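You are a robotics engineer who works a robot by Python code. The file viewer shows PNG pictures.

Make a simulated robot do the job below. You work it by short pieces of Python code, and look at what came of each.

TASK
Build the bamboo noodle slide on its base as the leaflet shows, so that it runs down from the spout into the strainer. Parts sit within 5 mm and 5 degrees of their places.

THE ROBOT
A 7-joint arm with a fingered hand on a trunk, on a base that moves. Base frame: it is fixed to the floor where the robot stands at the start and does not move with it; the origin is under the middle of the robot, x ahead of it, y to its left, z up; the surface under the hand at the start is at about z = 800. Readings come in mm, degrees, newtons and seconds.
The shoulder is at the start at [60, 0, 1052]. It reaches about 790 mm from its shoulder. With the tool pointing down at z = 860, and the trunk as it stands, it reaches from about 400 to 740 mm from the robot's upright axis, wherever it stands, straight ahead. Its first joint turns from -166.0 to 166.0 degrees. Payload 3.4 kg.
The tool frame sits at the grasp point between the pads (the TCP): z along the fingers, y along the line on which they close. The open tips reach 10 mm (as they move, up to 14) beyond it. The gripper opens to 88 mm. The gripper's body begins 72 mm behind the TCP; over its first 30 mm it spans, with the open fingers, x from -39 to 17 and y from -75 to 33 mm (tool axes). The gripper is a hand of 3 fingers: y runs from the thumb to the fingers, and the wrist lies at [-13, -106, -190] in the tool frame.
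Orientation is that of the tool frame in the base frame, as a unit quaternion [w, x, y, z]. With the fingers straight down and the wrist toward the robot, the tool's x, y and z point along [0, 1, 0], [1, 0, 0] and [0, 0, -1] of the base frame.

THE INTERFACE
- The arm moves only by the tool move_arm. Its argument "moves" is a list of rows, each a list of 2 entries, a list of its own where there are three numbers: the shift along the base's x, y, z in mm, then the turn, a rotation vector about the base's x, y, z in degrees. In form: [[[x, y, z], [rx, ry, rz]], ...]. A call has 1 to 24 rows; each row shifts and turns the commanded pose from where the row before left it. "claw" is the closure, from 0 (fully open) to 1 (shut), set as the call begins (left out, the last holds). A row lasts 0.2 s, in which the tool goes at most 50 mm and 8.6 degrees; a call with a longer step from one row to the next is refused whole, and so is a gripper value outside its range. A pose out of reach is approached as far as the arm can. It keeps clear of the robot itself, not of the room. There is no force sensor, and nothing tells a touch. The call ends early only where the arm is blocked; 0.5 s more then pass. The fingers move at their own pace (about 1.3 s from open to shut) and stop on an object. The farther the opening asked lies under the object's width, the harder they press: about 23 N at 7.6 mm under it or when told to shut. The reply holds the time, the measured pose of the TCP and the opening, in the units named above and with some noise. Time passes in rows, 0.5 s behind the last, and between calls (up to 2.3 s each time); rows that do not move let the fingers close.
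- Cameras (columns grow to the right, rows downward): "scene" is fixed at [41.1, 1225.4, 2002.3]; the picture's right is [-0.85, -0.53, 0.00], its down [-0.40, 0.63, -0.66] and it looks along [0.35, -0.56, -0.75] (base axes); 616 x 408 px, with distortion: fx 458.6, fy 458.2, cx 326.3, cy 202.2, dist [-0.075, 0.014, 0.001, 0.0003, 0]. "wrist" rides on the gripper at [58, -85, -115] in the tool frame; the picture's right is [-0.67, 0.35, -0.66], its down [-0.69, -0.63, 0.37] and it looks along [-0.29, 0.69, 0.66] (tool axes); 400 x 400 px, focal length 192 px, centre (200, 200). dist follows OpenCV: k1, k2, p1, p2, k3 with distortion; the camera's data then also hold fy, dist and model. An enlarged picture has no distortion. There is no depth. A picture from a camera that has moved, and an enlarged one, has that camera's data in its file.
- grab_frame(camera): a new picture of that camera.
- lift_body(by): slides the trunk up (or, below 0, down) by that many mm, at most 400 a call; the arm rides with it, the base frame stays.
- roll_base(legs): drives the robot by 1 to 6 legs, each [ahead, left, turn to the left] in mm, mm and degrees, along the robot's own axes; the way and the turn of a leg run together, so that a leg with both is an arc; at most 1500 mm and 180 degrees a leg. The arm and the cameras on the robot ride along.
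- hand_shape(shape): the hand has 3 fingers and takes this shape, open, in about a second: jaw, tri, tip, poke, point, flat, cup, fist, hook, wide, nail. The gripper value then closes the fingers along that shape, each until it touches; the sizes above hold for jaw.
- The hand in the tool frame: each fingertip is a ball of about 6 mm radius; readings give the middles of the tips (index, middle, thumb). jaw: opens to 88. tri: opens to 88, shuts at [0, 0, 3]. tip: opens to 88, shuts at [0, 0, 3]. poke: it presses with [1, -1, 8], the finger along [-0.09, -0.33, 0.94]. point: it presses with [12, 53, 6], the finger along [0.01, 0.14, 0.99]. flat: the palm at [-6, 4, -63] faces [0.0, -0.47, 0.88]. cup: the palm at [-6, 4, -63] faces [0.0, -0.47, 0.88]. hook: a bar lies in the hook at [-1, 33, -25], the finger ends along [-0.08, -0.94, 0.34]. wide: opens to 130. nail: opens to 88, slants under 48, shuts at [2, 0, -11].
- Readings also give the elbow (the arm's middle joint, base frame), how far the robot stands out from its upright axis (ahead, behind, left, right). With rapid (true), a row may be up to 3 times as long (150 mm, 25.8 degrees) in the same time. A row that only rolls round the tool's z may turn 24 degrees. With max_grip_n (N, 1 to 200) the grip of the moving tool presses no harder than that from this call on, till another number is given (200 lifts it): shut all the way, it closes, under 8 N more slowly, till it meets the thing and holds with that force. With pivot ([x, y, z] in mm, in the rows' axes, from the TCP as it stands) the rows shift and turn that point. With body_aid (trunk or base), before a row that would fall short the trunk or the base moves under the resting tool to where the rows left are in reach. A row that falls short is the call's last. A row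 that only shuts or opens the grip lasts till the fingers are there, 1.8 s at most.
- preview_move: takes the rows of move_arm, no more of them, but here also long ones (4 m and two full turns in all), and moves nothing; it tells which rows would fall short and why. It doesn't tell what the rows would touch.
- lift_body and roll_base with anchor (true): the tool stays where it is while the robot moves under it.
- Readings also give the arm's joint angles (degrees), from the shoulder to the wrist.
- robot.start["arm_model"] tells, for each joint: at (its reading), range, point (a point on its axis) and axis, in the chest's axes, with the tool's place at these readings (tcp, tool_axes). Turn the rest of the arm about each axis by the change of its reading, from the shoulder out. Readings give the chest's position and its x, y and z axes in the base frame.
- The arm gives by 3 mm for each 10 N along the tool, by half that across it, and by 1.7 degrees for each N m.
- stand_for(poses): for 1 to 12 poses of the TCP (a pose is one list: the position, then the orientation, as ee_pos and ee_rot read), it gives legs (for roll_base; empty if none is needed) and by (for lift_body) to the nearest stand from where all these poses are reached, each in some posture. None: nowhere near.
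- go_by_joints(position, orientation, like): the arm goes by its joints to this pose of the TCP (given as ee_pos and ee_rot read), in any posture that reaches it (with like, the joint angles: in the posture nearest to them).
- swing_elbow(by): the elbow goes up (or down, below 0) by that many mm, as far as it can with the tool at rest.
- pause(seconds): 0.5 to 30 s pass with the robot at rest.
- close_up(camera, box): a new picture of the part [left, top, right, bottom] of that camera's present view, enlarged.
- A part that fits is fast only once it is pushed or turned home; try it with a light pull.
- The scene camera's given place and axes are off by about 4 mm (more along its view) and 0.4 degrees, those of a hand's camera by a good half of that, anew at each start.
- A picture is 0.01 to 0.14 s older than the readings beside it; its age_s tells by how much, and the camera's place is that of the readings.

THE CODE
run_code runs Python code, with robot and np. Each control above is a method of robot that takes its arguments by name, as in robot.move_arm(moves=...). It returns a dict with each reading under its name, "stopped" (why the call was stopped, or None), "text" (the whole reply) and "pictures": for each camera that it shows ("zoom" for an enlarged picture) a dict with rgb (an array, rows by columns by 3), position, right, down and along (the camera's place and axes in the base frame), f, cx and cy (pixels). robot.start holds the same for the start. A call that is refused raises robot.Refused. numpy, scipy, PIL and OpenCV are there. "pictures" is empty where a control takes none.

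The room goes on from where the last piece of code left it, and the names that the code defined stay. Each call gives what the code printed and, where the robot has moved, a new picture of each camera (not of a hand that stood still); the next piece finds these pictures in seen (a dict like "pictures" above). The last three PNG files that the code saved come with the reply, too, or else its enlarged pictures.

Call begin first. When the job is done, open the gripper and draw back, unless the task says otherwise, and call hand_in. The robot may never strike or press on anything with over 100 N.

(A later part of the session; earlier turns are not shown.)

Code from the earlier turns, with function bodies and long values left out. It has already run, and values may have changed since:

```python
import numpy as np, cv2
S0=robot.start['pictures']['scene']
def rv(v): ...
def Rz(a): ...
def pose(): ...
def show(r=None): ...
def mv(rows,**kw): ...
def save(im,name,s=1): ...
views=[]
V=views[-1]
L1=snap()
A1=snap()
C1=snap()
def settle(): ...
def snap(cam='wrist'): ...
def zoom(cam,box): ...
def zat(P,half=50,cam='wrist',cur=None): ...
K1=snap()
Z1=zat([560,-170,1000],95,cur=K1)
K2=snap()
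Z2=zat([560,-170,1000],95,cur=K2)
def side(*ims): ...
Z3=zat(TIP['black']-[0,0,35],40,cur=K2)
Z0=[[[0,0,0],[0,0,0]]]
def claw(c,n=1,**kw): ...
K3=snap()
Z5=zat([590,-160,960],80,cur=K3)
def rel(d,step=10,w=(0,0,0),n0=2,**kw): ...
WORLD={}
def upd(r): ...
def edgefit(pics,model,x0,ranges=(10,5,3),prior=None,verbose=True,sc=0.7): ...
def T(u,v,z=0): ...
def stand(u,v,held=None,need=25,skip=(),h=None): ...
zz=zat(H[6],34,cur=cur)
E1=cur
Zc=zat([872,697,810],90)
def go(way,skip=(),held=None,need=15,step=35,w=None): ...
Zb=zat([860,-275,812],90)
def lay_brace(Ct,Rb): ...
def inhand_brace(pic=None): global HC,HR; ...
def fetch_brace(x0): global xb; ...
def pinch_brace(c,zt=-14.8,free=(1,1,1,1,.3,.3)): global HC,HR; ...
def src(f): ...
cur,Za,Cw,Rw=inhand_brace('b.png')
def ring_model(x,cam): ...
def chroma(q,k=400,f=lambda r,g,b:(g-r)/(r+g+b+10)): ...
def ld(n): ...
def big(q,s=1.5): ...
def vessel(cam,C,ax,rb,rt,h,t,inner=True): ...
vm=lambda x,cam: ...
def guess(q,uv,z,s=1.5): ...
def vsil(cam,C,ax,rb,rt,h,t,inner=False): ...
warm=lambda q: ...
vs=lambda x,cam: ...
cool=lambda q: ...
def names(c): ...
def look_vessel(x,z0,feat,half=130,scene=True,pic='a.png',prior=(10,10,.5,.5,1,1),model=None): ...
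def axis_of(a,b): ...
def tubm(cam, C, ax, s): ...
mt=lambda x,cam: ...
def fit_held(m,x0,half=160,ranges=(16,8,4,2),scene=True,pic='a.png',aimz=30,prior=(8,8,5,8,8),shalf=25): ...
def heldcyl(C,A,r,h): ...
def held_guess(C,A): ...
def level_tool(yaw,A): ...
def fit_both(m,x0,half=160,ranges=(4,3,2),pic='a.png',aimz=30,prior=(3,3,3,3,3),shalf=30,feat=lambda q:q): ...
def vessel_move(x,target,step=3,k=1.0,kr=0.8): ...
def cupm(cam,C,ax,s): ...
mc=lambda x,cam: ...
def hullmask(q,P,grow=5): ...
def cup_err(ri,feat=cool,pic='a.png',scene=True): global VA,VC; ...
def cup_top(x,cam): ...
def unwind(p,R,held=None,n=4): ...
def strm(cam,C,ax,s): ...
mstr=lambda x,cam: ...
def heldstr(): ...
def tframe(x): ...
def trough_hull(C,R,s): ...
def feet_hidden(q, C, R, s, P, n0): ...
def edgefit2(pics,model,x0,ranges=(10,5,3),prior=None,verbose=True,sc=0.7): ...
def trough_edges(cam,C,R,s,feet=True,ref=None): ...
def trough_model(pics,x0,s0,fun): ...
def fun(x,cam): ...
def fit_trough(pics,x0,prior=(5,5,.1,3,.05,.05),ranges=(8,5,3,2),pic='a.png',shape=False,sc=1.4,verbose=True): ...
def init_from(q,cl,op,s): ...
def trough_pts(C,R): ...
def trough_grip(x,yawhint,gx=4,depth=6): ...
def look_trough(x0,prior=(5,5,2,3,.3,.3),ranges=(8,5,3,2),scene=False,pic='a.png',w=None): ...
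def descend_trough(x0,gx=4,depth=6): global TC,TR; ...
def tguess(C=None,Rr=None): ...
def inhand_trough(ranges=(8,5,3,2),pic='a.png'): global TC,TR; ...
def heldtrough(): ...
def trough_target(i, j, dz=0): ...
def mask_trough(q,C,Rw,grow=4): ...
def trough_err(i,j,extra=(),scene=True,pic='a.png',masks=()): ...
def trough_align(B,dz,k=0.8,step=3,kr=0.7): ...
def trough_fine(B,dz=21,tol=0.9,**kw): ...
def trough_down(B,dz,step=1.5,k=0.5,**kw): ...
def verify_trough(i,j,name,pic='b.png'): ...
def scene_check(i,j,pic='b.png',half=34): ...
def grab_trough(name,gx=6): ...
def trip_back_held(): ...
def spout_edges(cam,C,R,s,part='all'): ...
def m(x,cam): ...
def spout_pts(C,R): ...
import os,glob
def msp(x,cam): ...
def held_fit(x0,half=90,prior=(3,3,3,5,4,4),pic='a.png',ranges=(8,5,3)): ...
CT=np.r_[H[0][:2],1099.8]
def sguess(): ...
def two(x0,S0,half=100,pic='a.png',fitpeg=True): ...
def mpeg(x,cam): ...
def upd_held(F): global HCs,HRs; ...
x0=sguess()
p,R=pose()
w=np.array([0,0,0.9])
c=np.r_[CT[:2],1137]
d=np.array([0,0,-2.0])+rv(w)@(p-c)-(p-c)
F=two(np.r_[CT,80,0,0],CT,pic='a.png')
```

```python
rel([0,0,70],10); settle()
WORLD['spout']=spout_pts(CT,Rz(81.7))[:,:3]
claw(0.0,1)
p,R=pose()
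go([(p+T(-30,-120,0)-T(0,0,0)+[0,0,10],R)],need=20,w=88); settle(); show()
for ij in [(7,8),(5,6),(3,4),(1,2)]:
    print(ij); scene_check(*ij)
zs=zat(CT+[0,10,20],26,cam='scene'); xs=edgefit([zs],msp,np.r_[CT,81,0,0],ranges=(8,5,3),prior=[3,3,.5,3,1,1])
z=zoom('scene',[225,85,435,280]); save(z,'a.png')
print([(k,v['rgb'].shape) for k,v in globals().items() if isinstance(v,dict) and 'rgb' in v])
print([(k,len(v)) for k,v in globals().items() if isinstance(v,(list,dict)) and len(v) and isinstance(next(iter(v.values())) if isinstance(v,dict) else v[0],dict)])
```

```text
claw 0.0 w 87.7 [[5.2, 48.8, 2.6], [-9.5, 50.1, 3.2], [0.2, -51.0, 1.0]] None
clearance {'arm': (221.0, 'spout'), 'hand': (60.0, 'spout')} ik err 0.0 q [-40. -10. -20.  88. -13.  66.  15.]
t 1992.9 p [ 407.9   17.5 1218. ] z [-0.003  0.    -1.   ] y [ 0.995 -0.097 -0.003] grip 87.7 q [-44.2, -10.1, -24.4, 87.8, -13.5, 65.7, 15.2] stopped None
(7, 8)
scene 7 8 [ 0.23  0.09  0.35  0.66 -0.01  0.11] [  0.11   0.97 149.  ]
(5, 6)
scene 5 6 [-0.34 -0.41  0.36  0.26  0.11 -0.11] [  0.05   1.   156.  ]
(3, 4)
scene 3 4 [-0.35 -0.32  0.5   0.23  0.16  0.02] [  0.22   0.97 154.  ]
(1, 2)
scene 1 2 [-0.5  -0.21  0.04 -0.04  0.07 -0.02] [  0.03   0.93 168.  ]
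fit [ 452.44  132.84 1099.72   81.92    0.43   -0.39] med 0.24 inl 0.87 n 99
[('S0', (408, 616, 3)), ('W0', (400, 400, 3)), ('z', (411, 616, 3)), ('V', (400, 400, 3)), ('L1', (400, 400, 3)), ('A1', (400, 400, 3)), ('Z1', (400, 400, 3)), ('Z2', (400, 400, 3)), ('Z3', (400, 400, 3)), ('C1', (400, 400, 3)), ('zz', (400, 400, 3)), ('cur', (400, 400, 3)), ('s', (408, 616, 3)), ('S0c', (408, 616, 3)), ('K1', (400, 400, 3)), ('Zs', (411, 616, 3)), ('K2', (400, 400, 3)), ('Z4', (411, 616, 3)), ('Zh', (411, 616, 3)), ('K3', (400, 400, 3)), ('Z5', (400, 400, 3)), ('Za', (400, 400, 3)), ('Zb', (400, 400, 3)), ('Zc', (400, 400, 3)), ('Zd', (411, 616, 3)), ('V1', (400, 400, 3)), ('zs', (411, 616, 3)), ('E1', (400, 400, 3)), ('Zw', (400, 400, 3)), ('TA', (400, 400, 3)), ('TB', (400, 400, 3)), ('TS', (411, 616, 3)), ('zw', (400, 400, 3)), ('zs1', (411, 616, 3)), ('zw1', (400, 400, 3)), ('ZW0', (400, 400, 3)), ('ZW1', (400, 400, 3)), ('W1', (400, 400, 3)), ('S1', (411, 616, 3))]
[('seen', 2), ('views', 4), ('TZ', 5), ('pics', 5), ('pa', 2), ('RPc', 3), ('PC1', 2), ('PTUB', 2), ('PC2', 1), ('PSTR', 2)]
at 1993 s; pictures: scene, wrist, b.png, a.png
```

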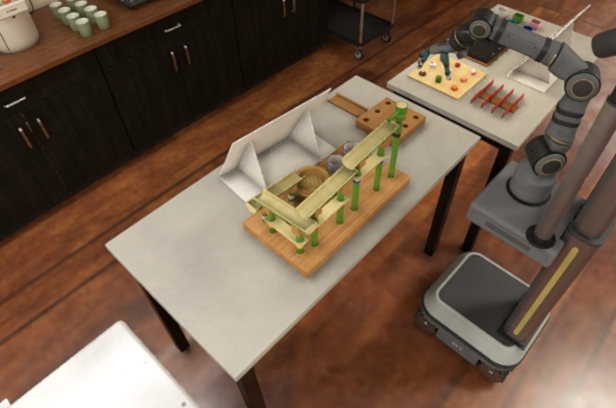

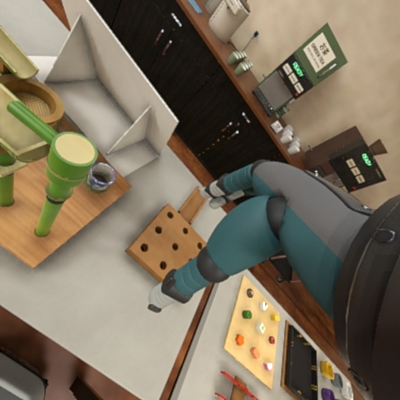

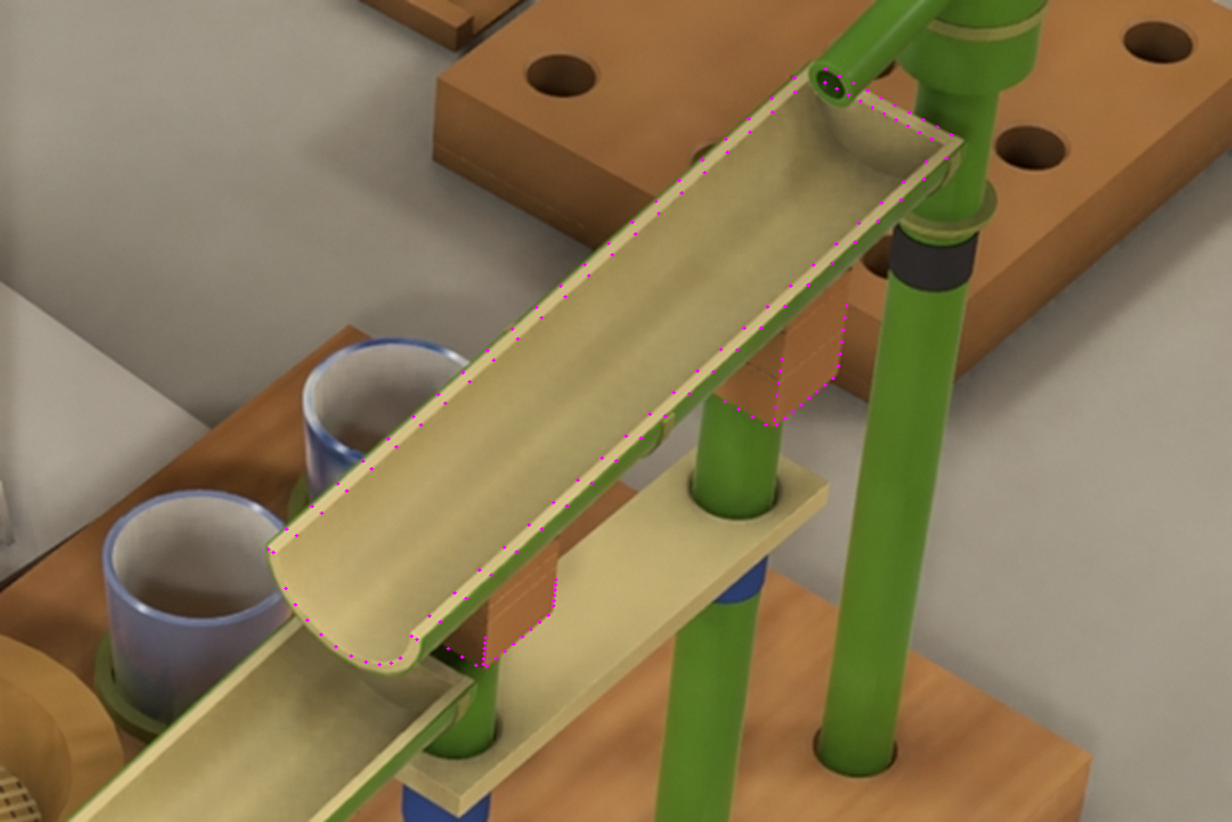

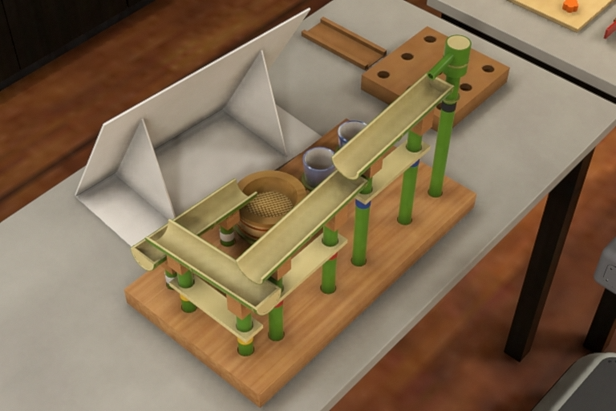

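```python
save(np.vstack([side(L1,A1,Z1,Z2),side(Z3,C1,V,zz)]),'a.png')
save(np.vstack([side(Za,Zb,Zc,K1),side(K2,K3,Z5,E1)]),'b.png')
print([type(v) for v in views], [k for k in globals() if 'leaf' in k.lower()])
print(sorted(glob.glob('/workdir/runs/start0/**/*',recursive=True))[:40])
```

```text
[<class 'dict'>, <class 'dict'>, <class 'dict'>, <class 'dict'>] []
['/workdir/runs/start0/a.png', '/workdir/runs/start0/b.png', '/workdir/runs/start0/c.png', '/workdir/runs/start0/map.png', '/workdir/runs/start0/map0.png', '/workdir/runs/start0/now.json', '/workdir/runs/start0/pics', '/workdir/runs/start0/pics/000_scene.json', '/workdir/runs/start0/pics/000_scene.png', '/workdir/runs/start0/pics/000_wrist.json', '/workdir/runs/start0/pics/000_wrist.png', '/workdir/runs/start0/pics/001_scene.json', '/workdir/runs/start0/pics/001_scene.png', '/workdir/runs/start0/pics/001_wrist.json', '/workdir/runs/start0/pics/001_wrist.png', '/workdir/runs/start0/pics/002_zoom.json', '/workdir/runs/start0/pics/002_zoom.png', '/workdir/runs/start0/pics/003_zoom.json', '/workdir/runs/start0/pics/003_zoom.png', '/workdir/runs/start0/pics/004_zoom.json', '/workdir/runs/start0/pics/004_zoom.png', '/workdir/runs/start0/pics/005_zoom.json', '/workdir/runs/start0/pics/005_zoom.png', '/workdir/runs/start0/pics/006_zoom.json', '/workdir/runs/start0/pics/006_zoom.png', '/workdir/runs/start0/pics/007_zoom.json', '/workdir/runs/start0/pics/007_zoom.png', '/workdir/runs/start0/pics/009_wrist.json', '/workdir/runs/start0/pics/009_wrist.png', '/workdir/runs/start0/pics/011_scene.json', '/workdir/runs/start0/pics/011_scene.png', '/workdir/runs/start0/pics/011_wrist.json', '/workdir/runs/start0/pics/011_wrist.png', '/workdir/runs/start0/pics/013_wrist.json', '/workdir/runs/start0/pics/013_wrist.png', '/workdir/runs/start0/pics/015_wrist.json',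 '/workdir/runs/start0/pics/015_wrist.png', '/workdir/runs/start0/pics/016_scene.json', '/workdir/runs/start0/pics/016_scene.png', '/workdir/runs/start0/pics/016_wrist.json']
at 1993 s; pictures: a.png, b.png
```

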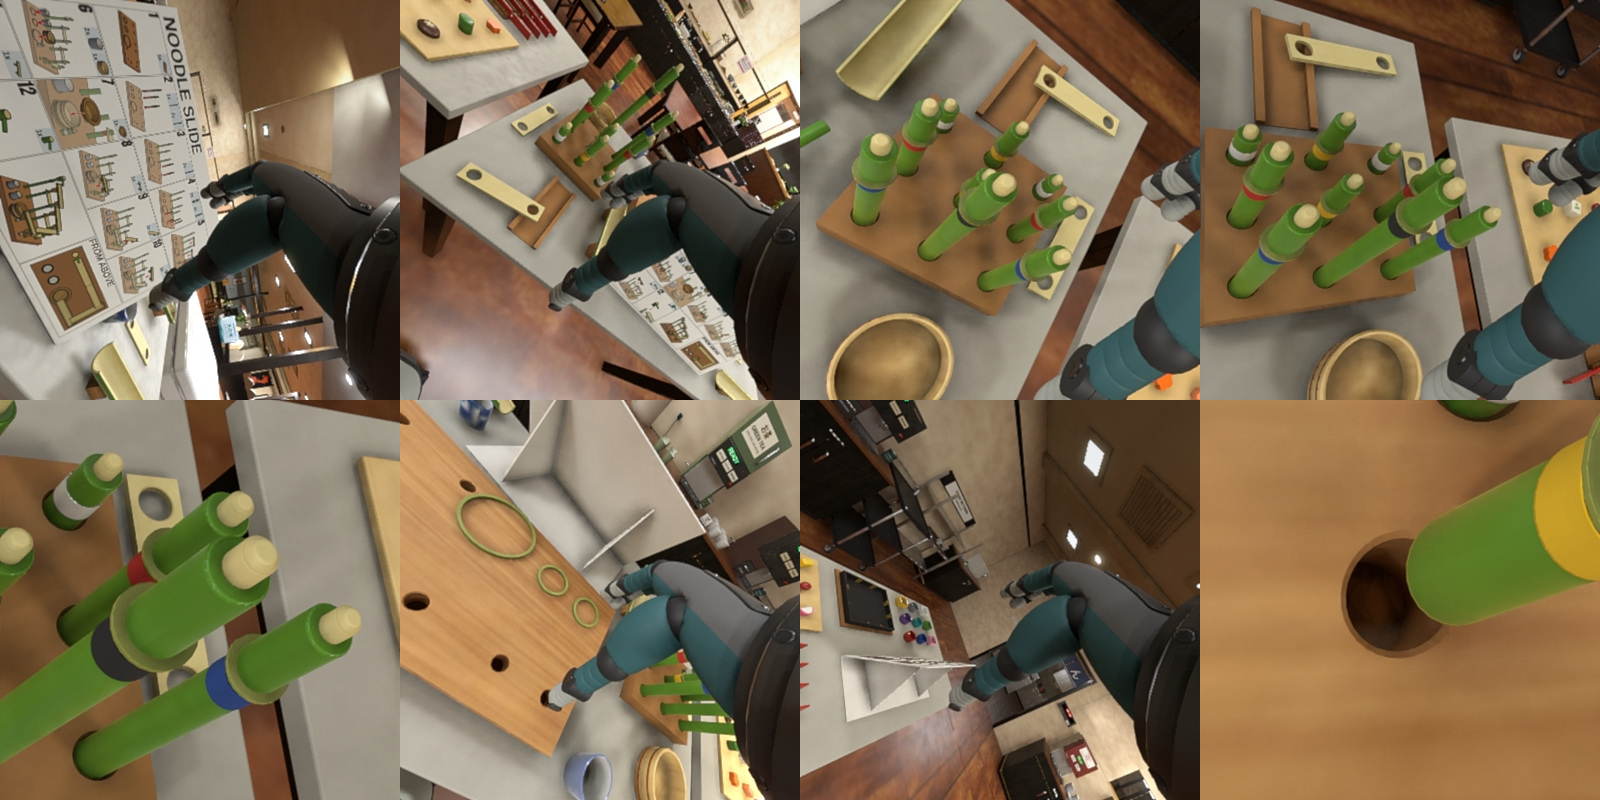

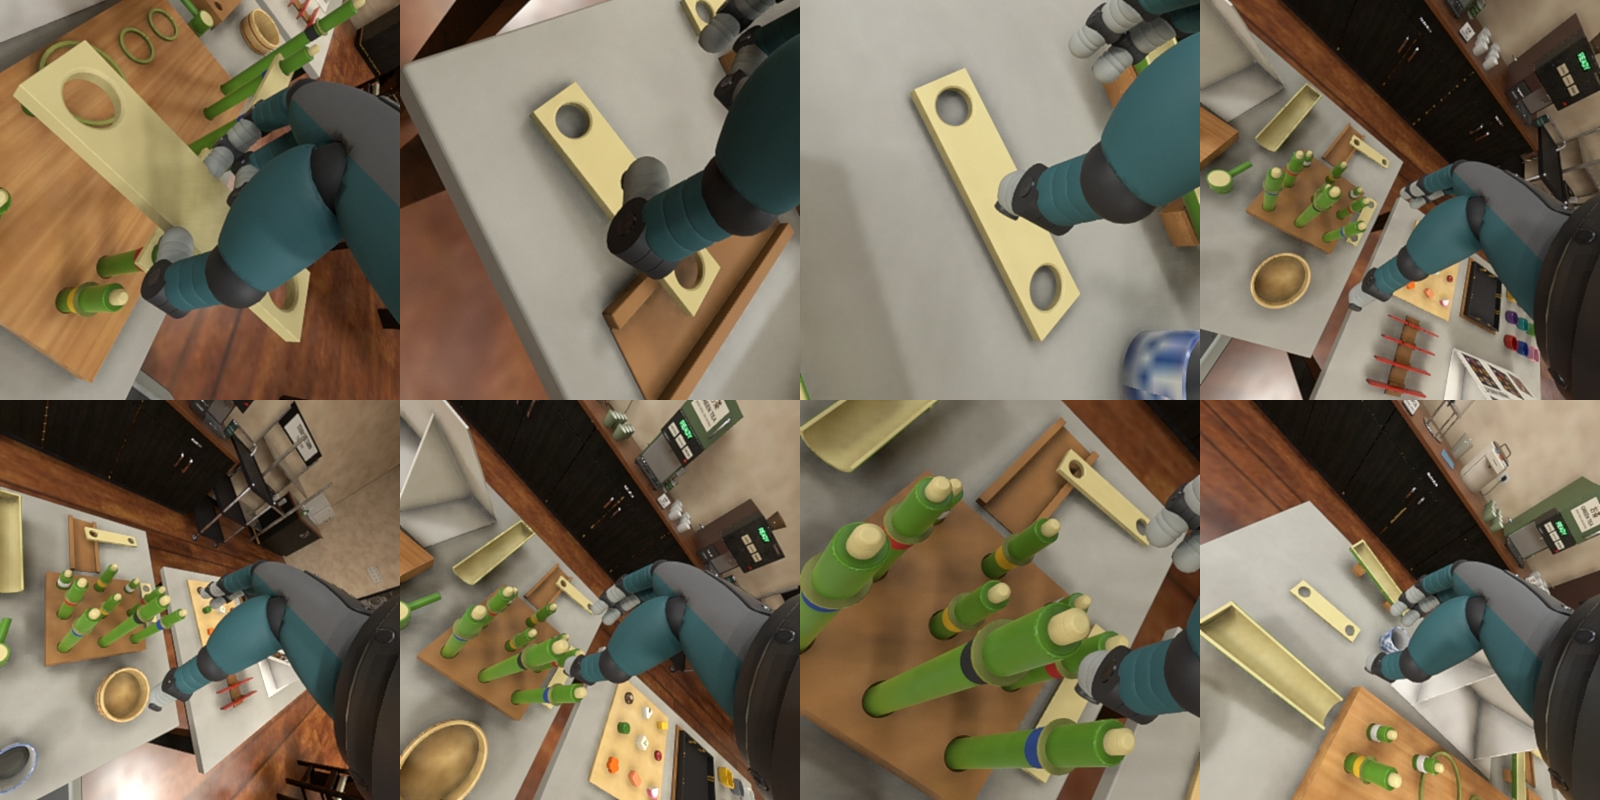

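```python
im=np.rot90(L1['rgb'][150:345,0:125],1).copy()
im=cv2.resize(im,None,fx=5,fy=5,interpolation=cv2.INTER_CUBIC); save(im,'a.png')
z1=zoom('scene',[245,150,365,230]); z2=zoom('scene',[250,190,370,270])
save(np.vstack([big(z1),big(z2)]),'b.png')
```

```text
at 1993 s; pictures: a.png, b.png
```

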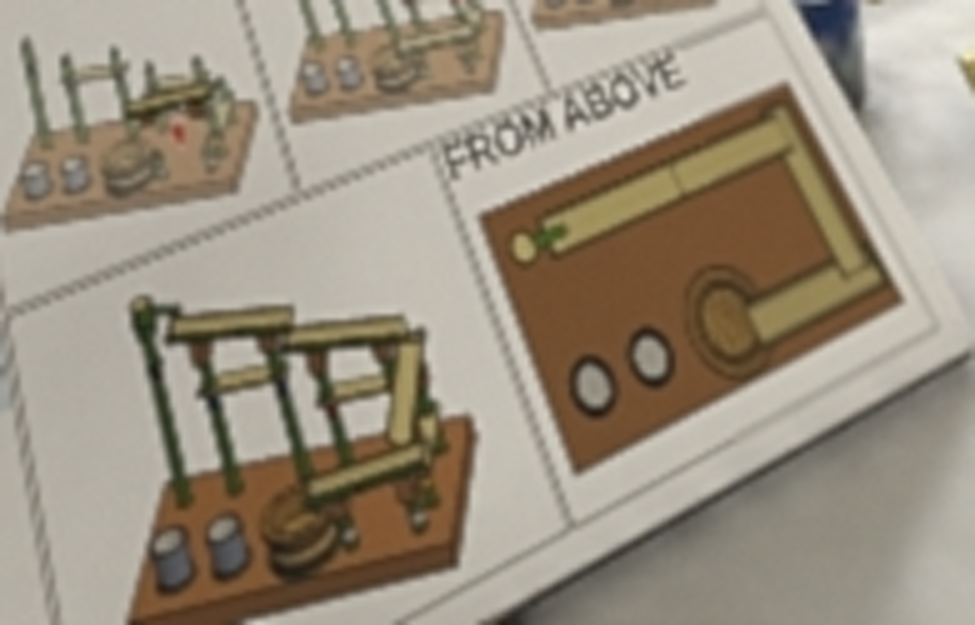

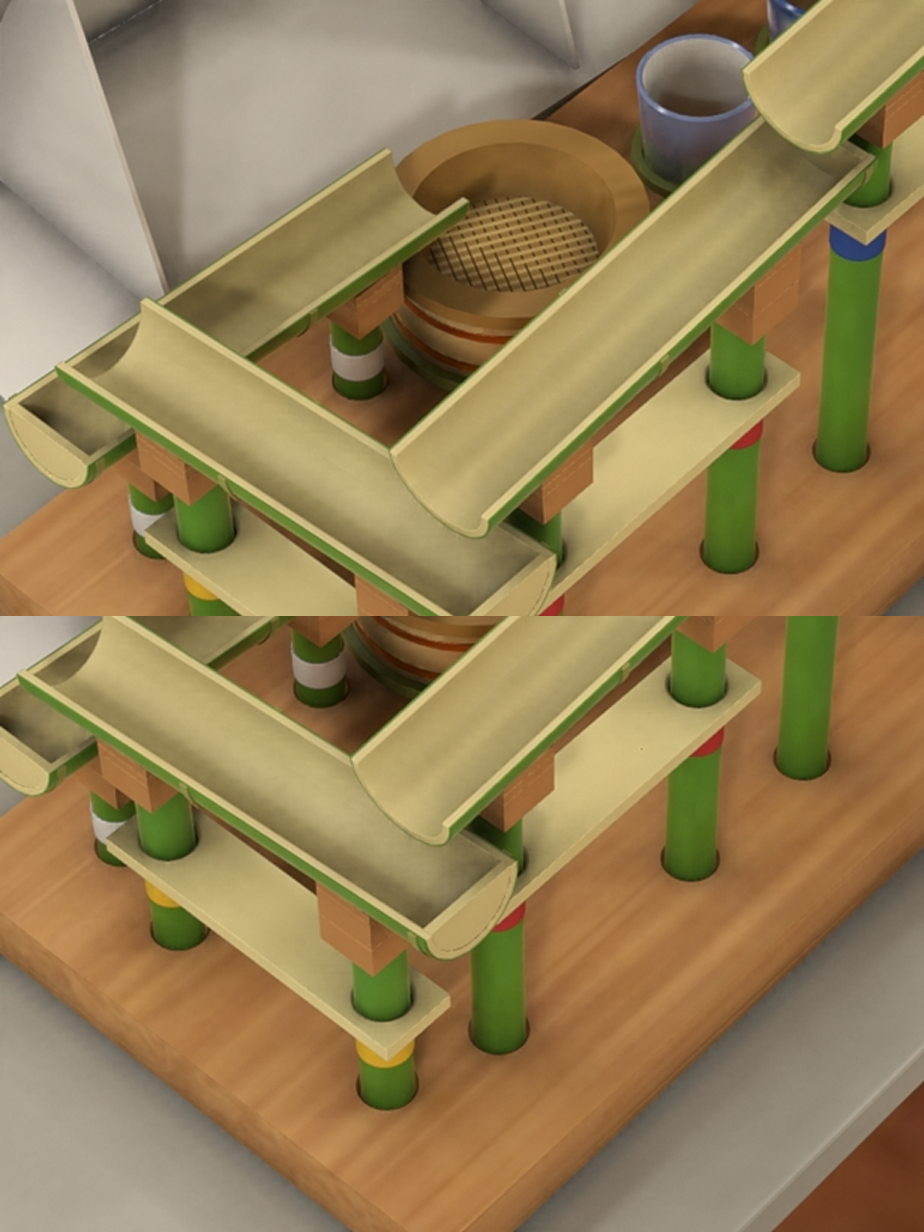

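```python
stand(-580,-210); upd(robot.pause(seconds=4)); show()
zs=zat(CT+[0,10,20],26,cam='scene'); xs=edgefit([zs],msp,np.r_[CT,81,0,0],ranges=(8,5,3),prior=[3,3,.5,3,1,1])
s=snap('scene'); save(np.vstack([big(S0,1.8),big(s,1.8)]),'a.png')
```

```text
roll {'arm': (260.6, 'spout'), 'hand': (110.8, 'spout')}
base [-147.8   20.8  -10.8] None
t 1998.4 p [ 302.9   34.8 1217.8] z [-0.003  0.    -1.   ] y [ 0.995 -0.097 -0.003] grip 87.7 q [-44.2, -10.1, -24.4, 87.8, -13.5, 65.7, 15.2] stopped None
fit [ 452.39  132.88 1099.72   81.92    0.41   -0.32] med 0.21 inl 0.90 n 99
at 1998 s; pictures: scene, wrist, a.png
```

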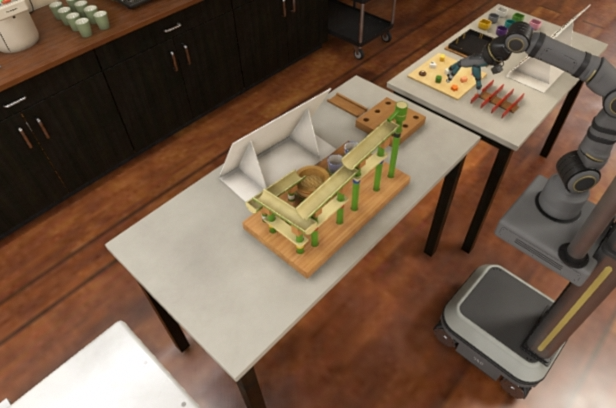

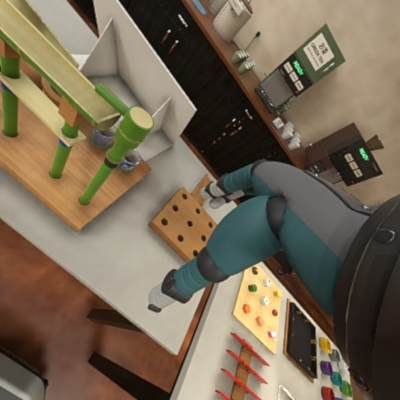

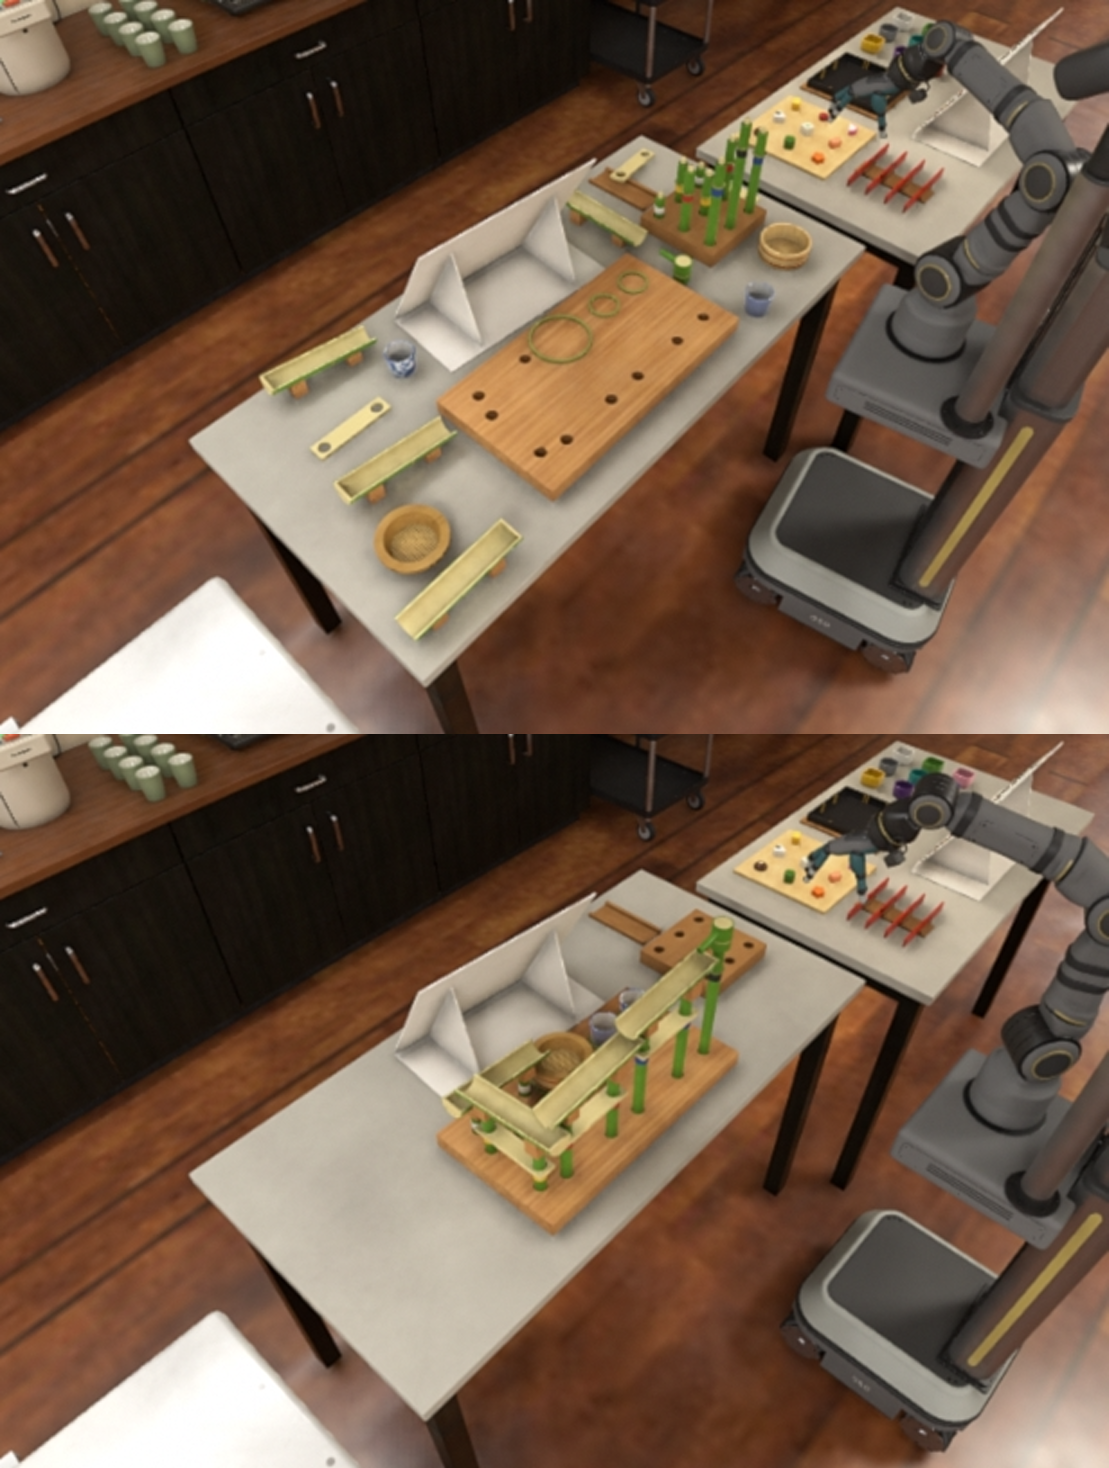

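Request:
hand_in()

```text
Handed in.
```

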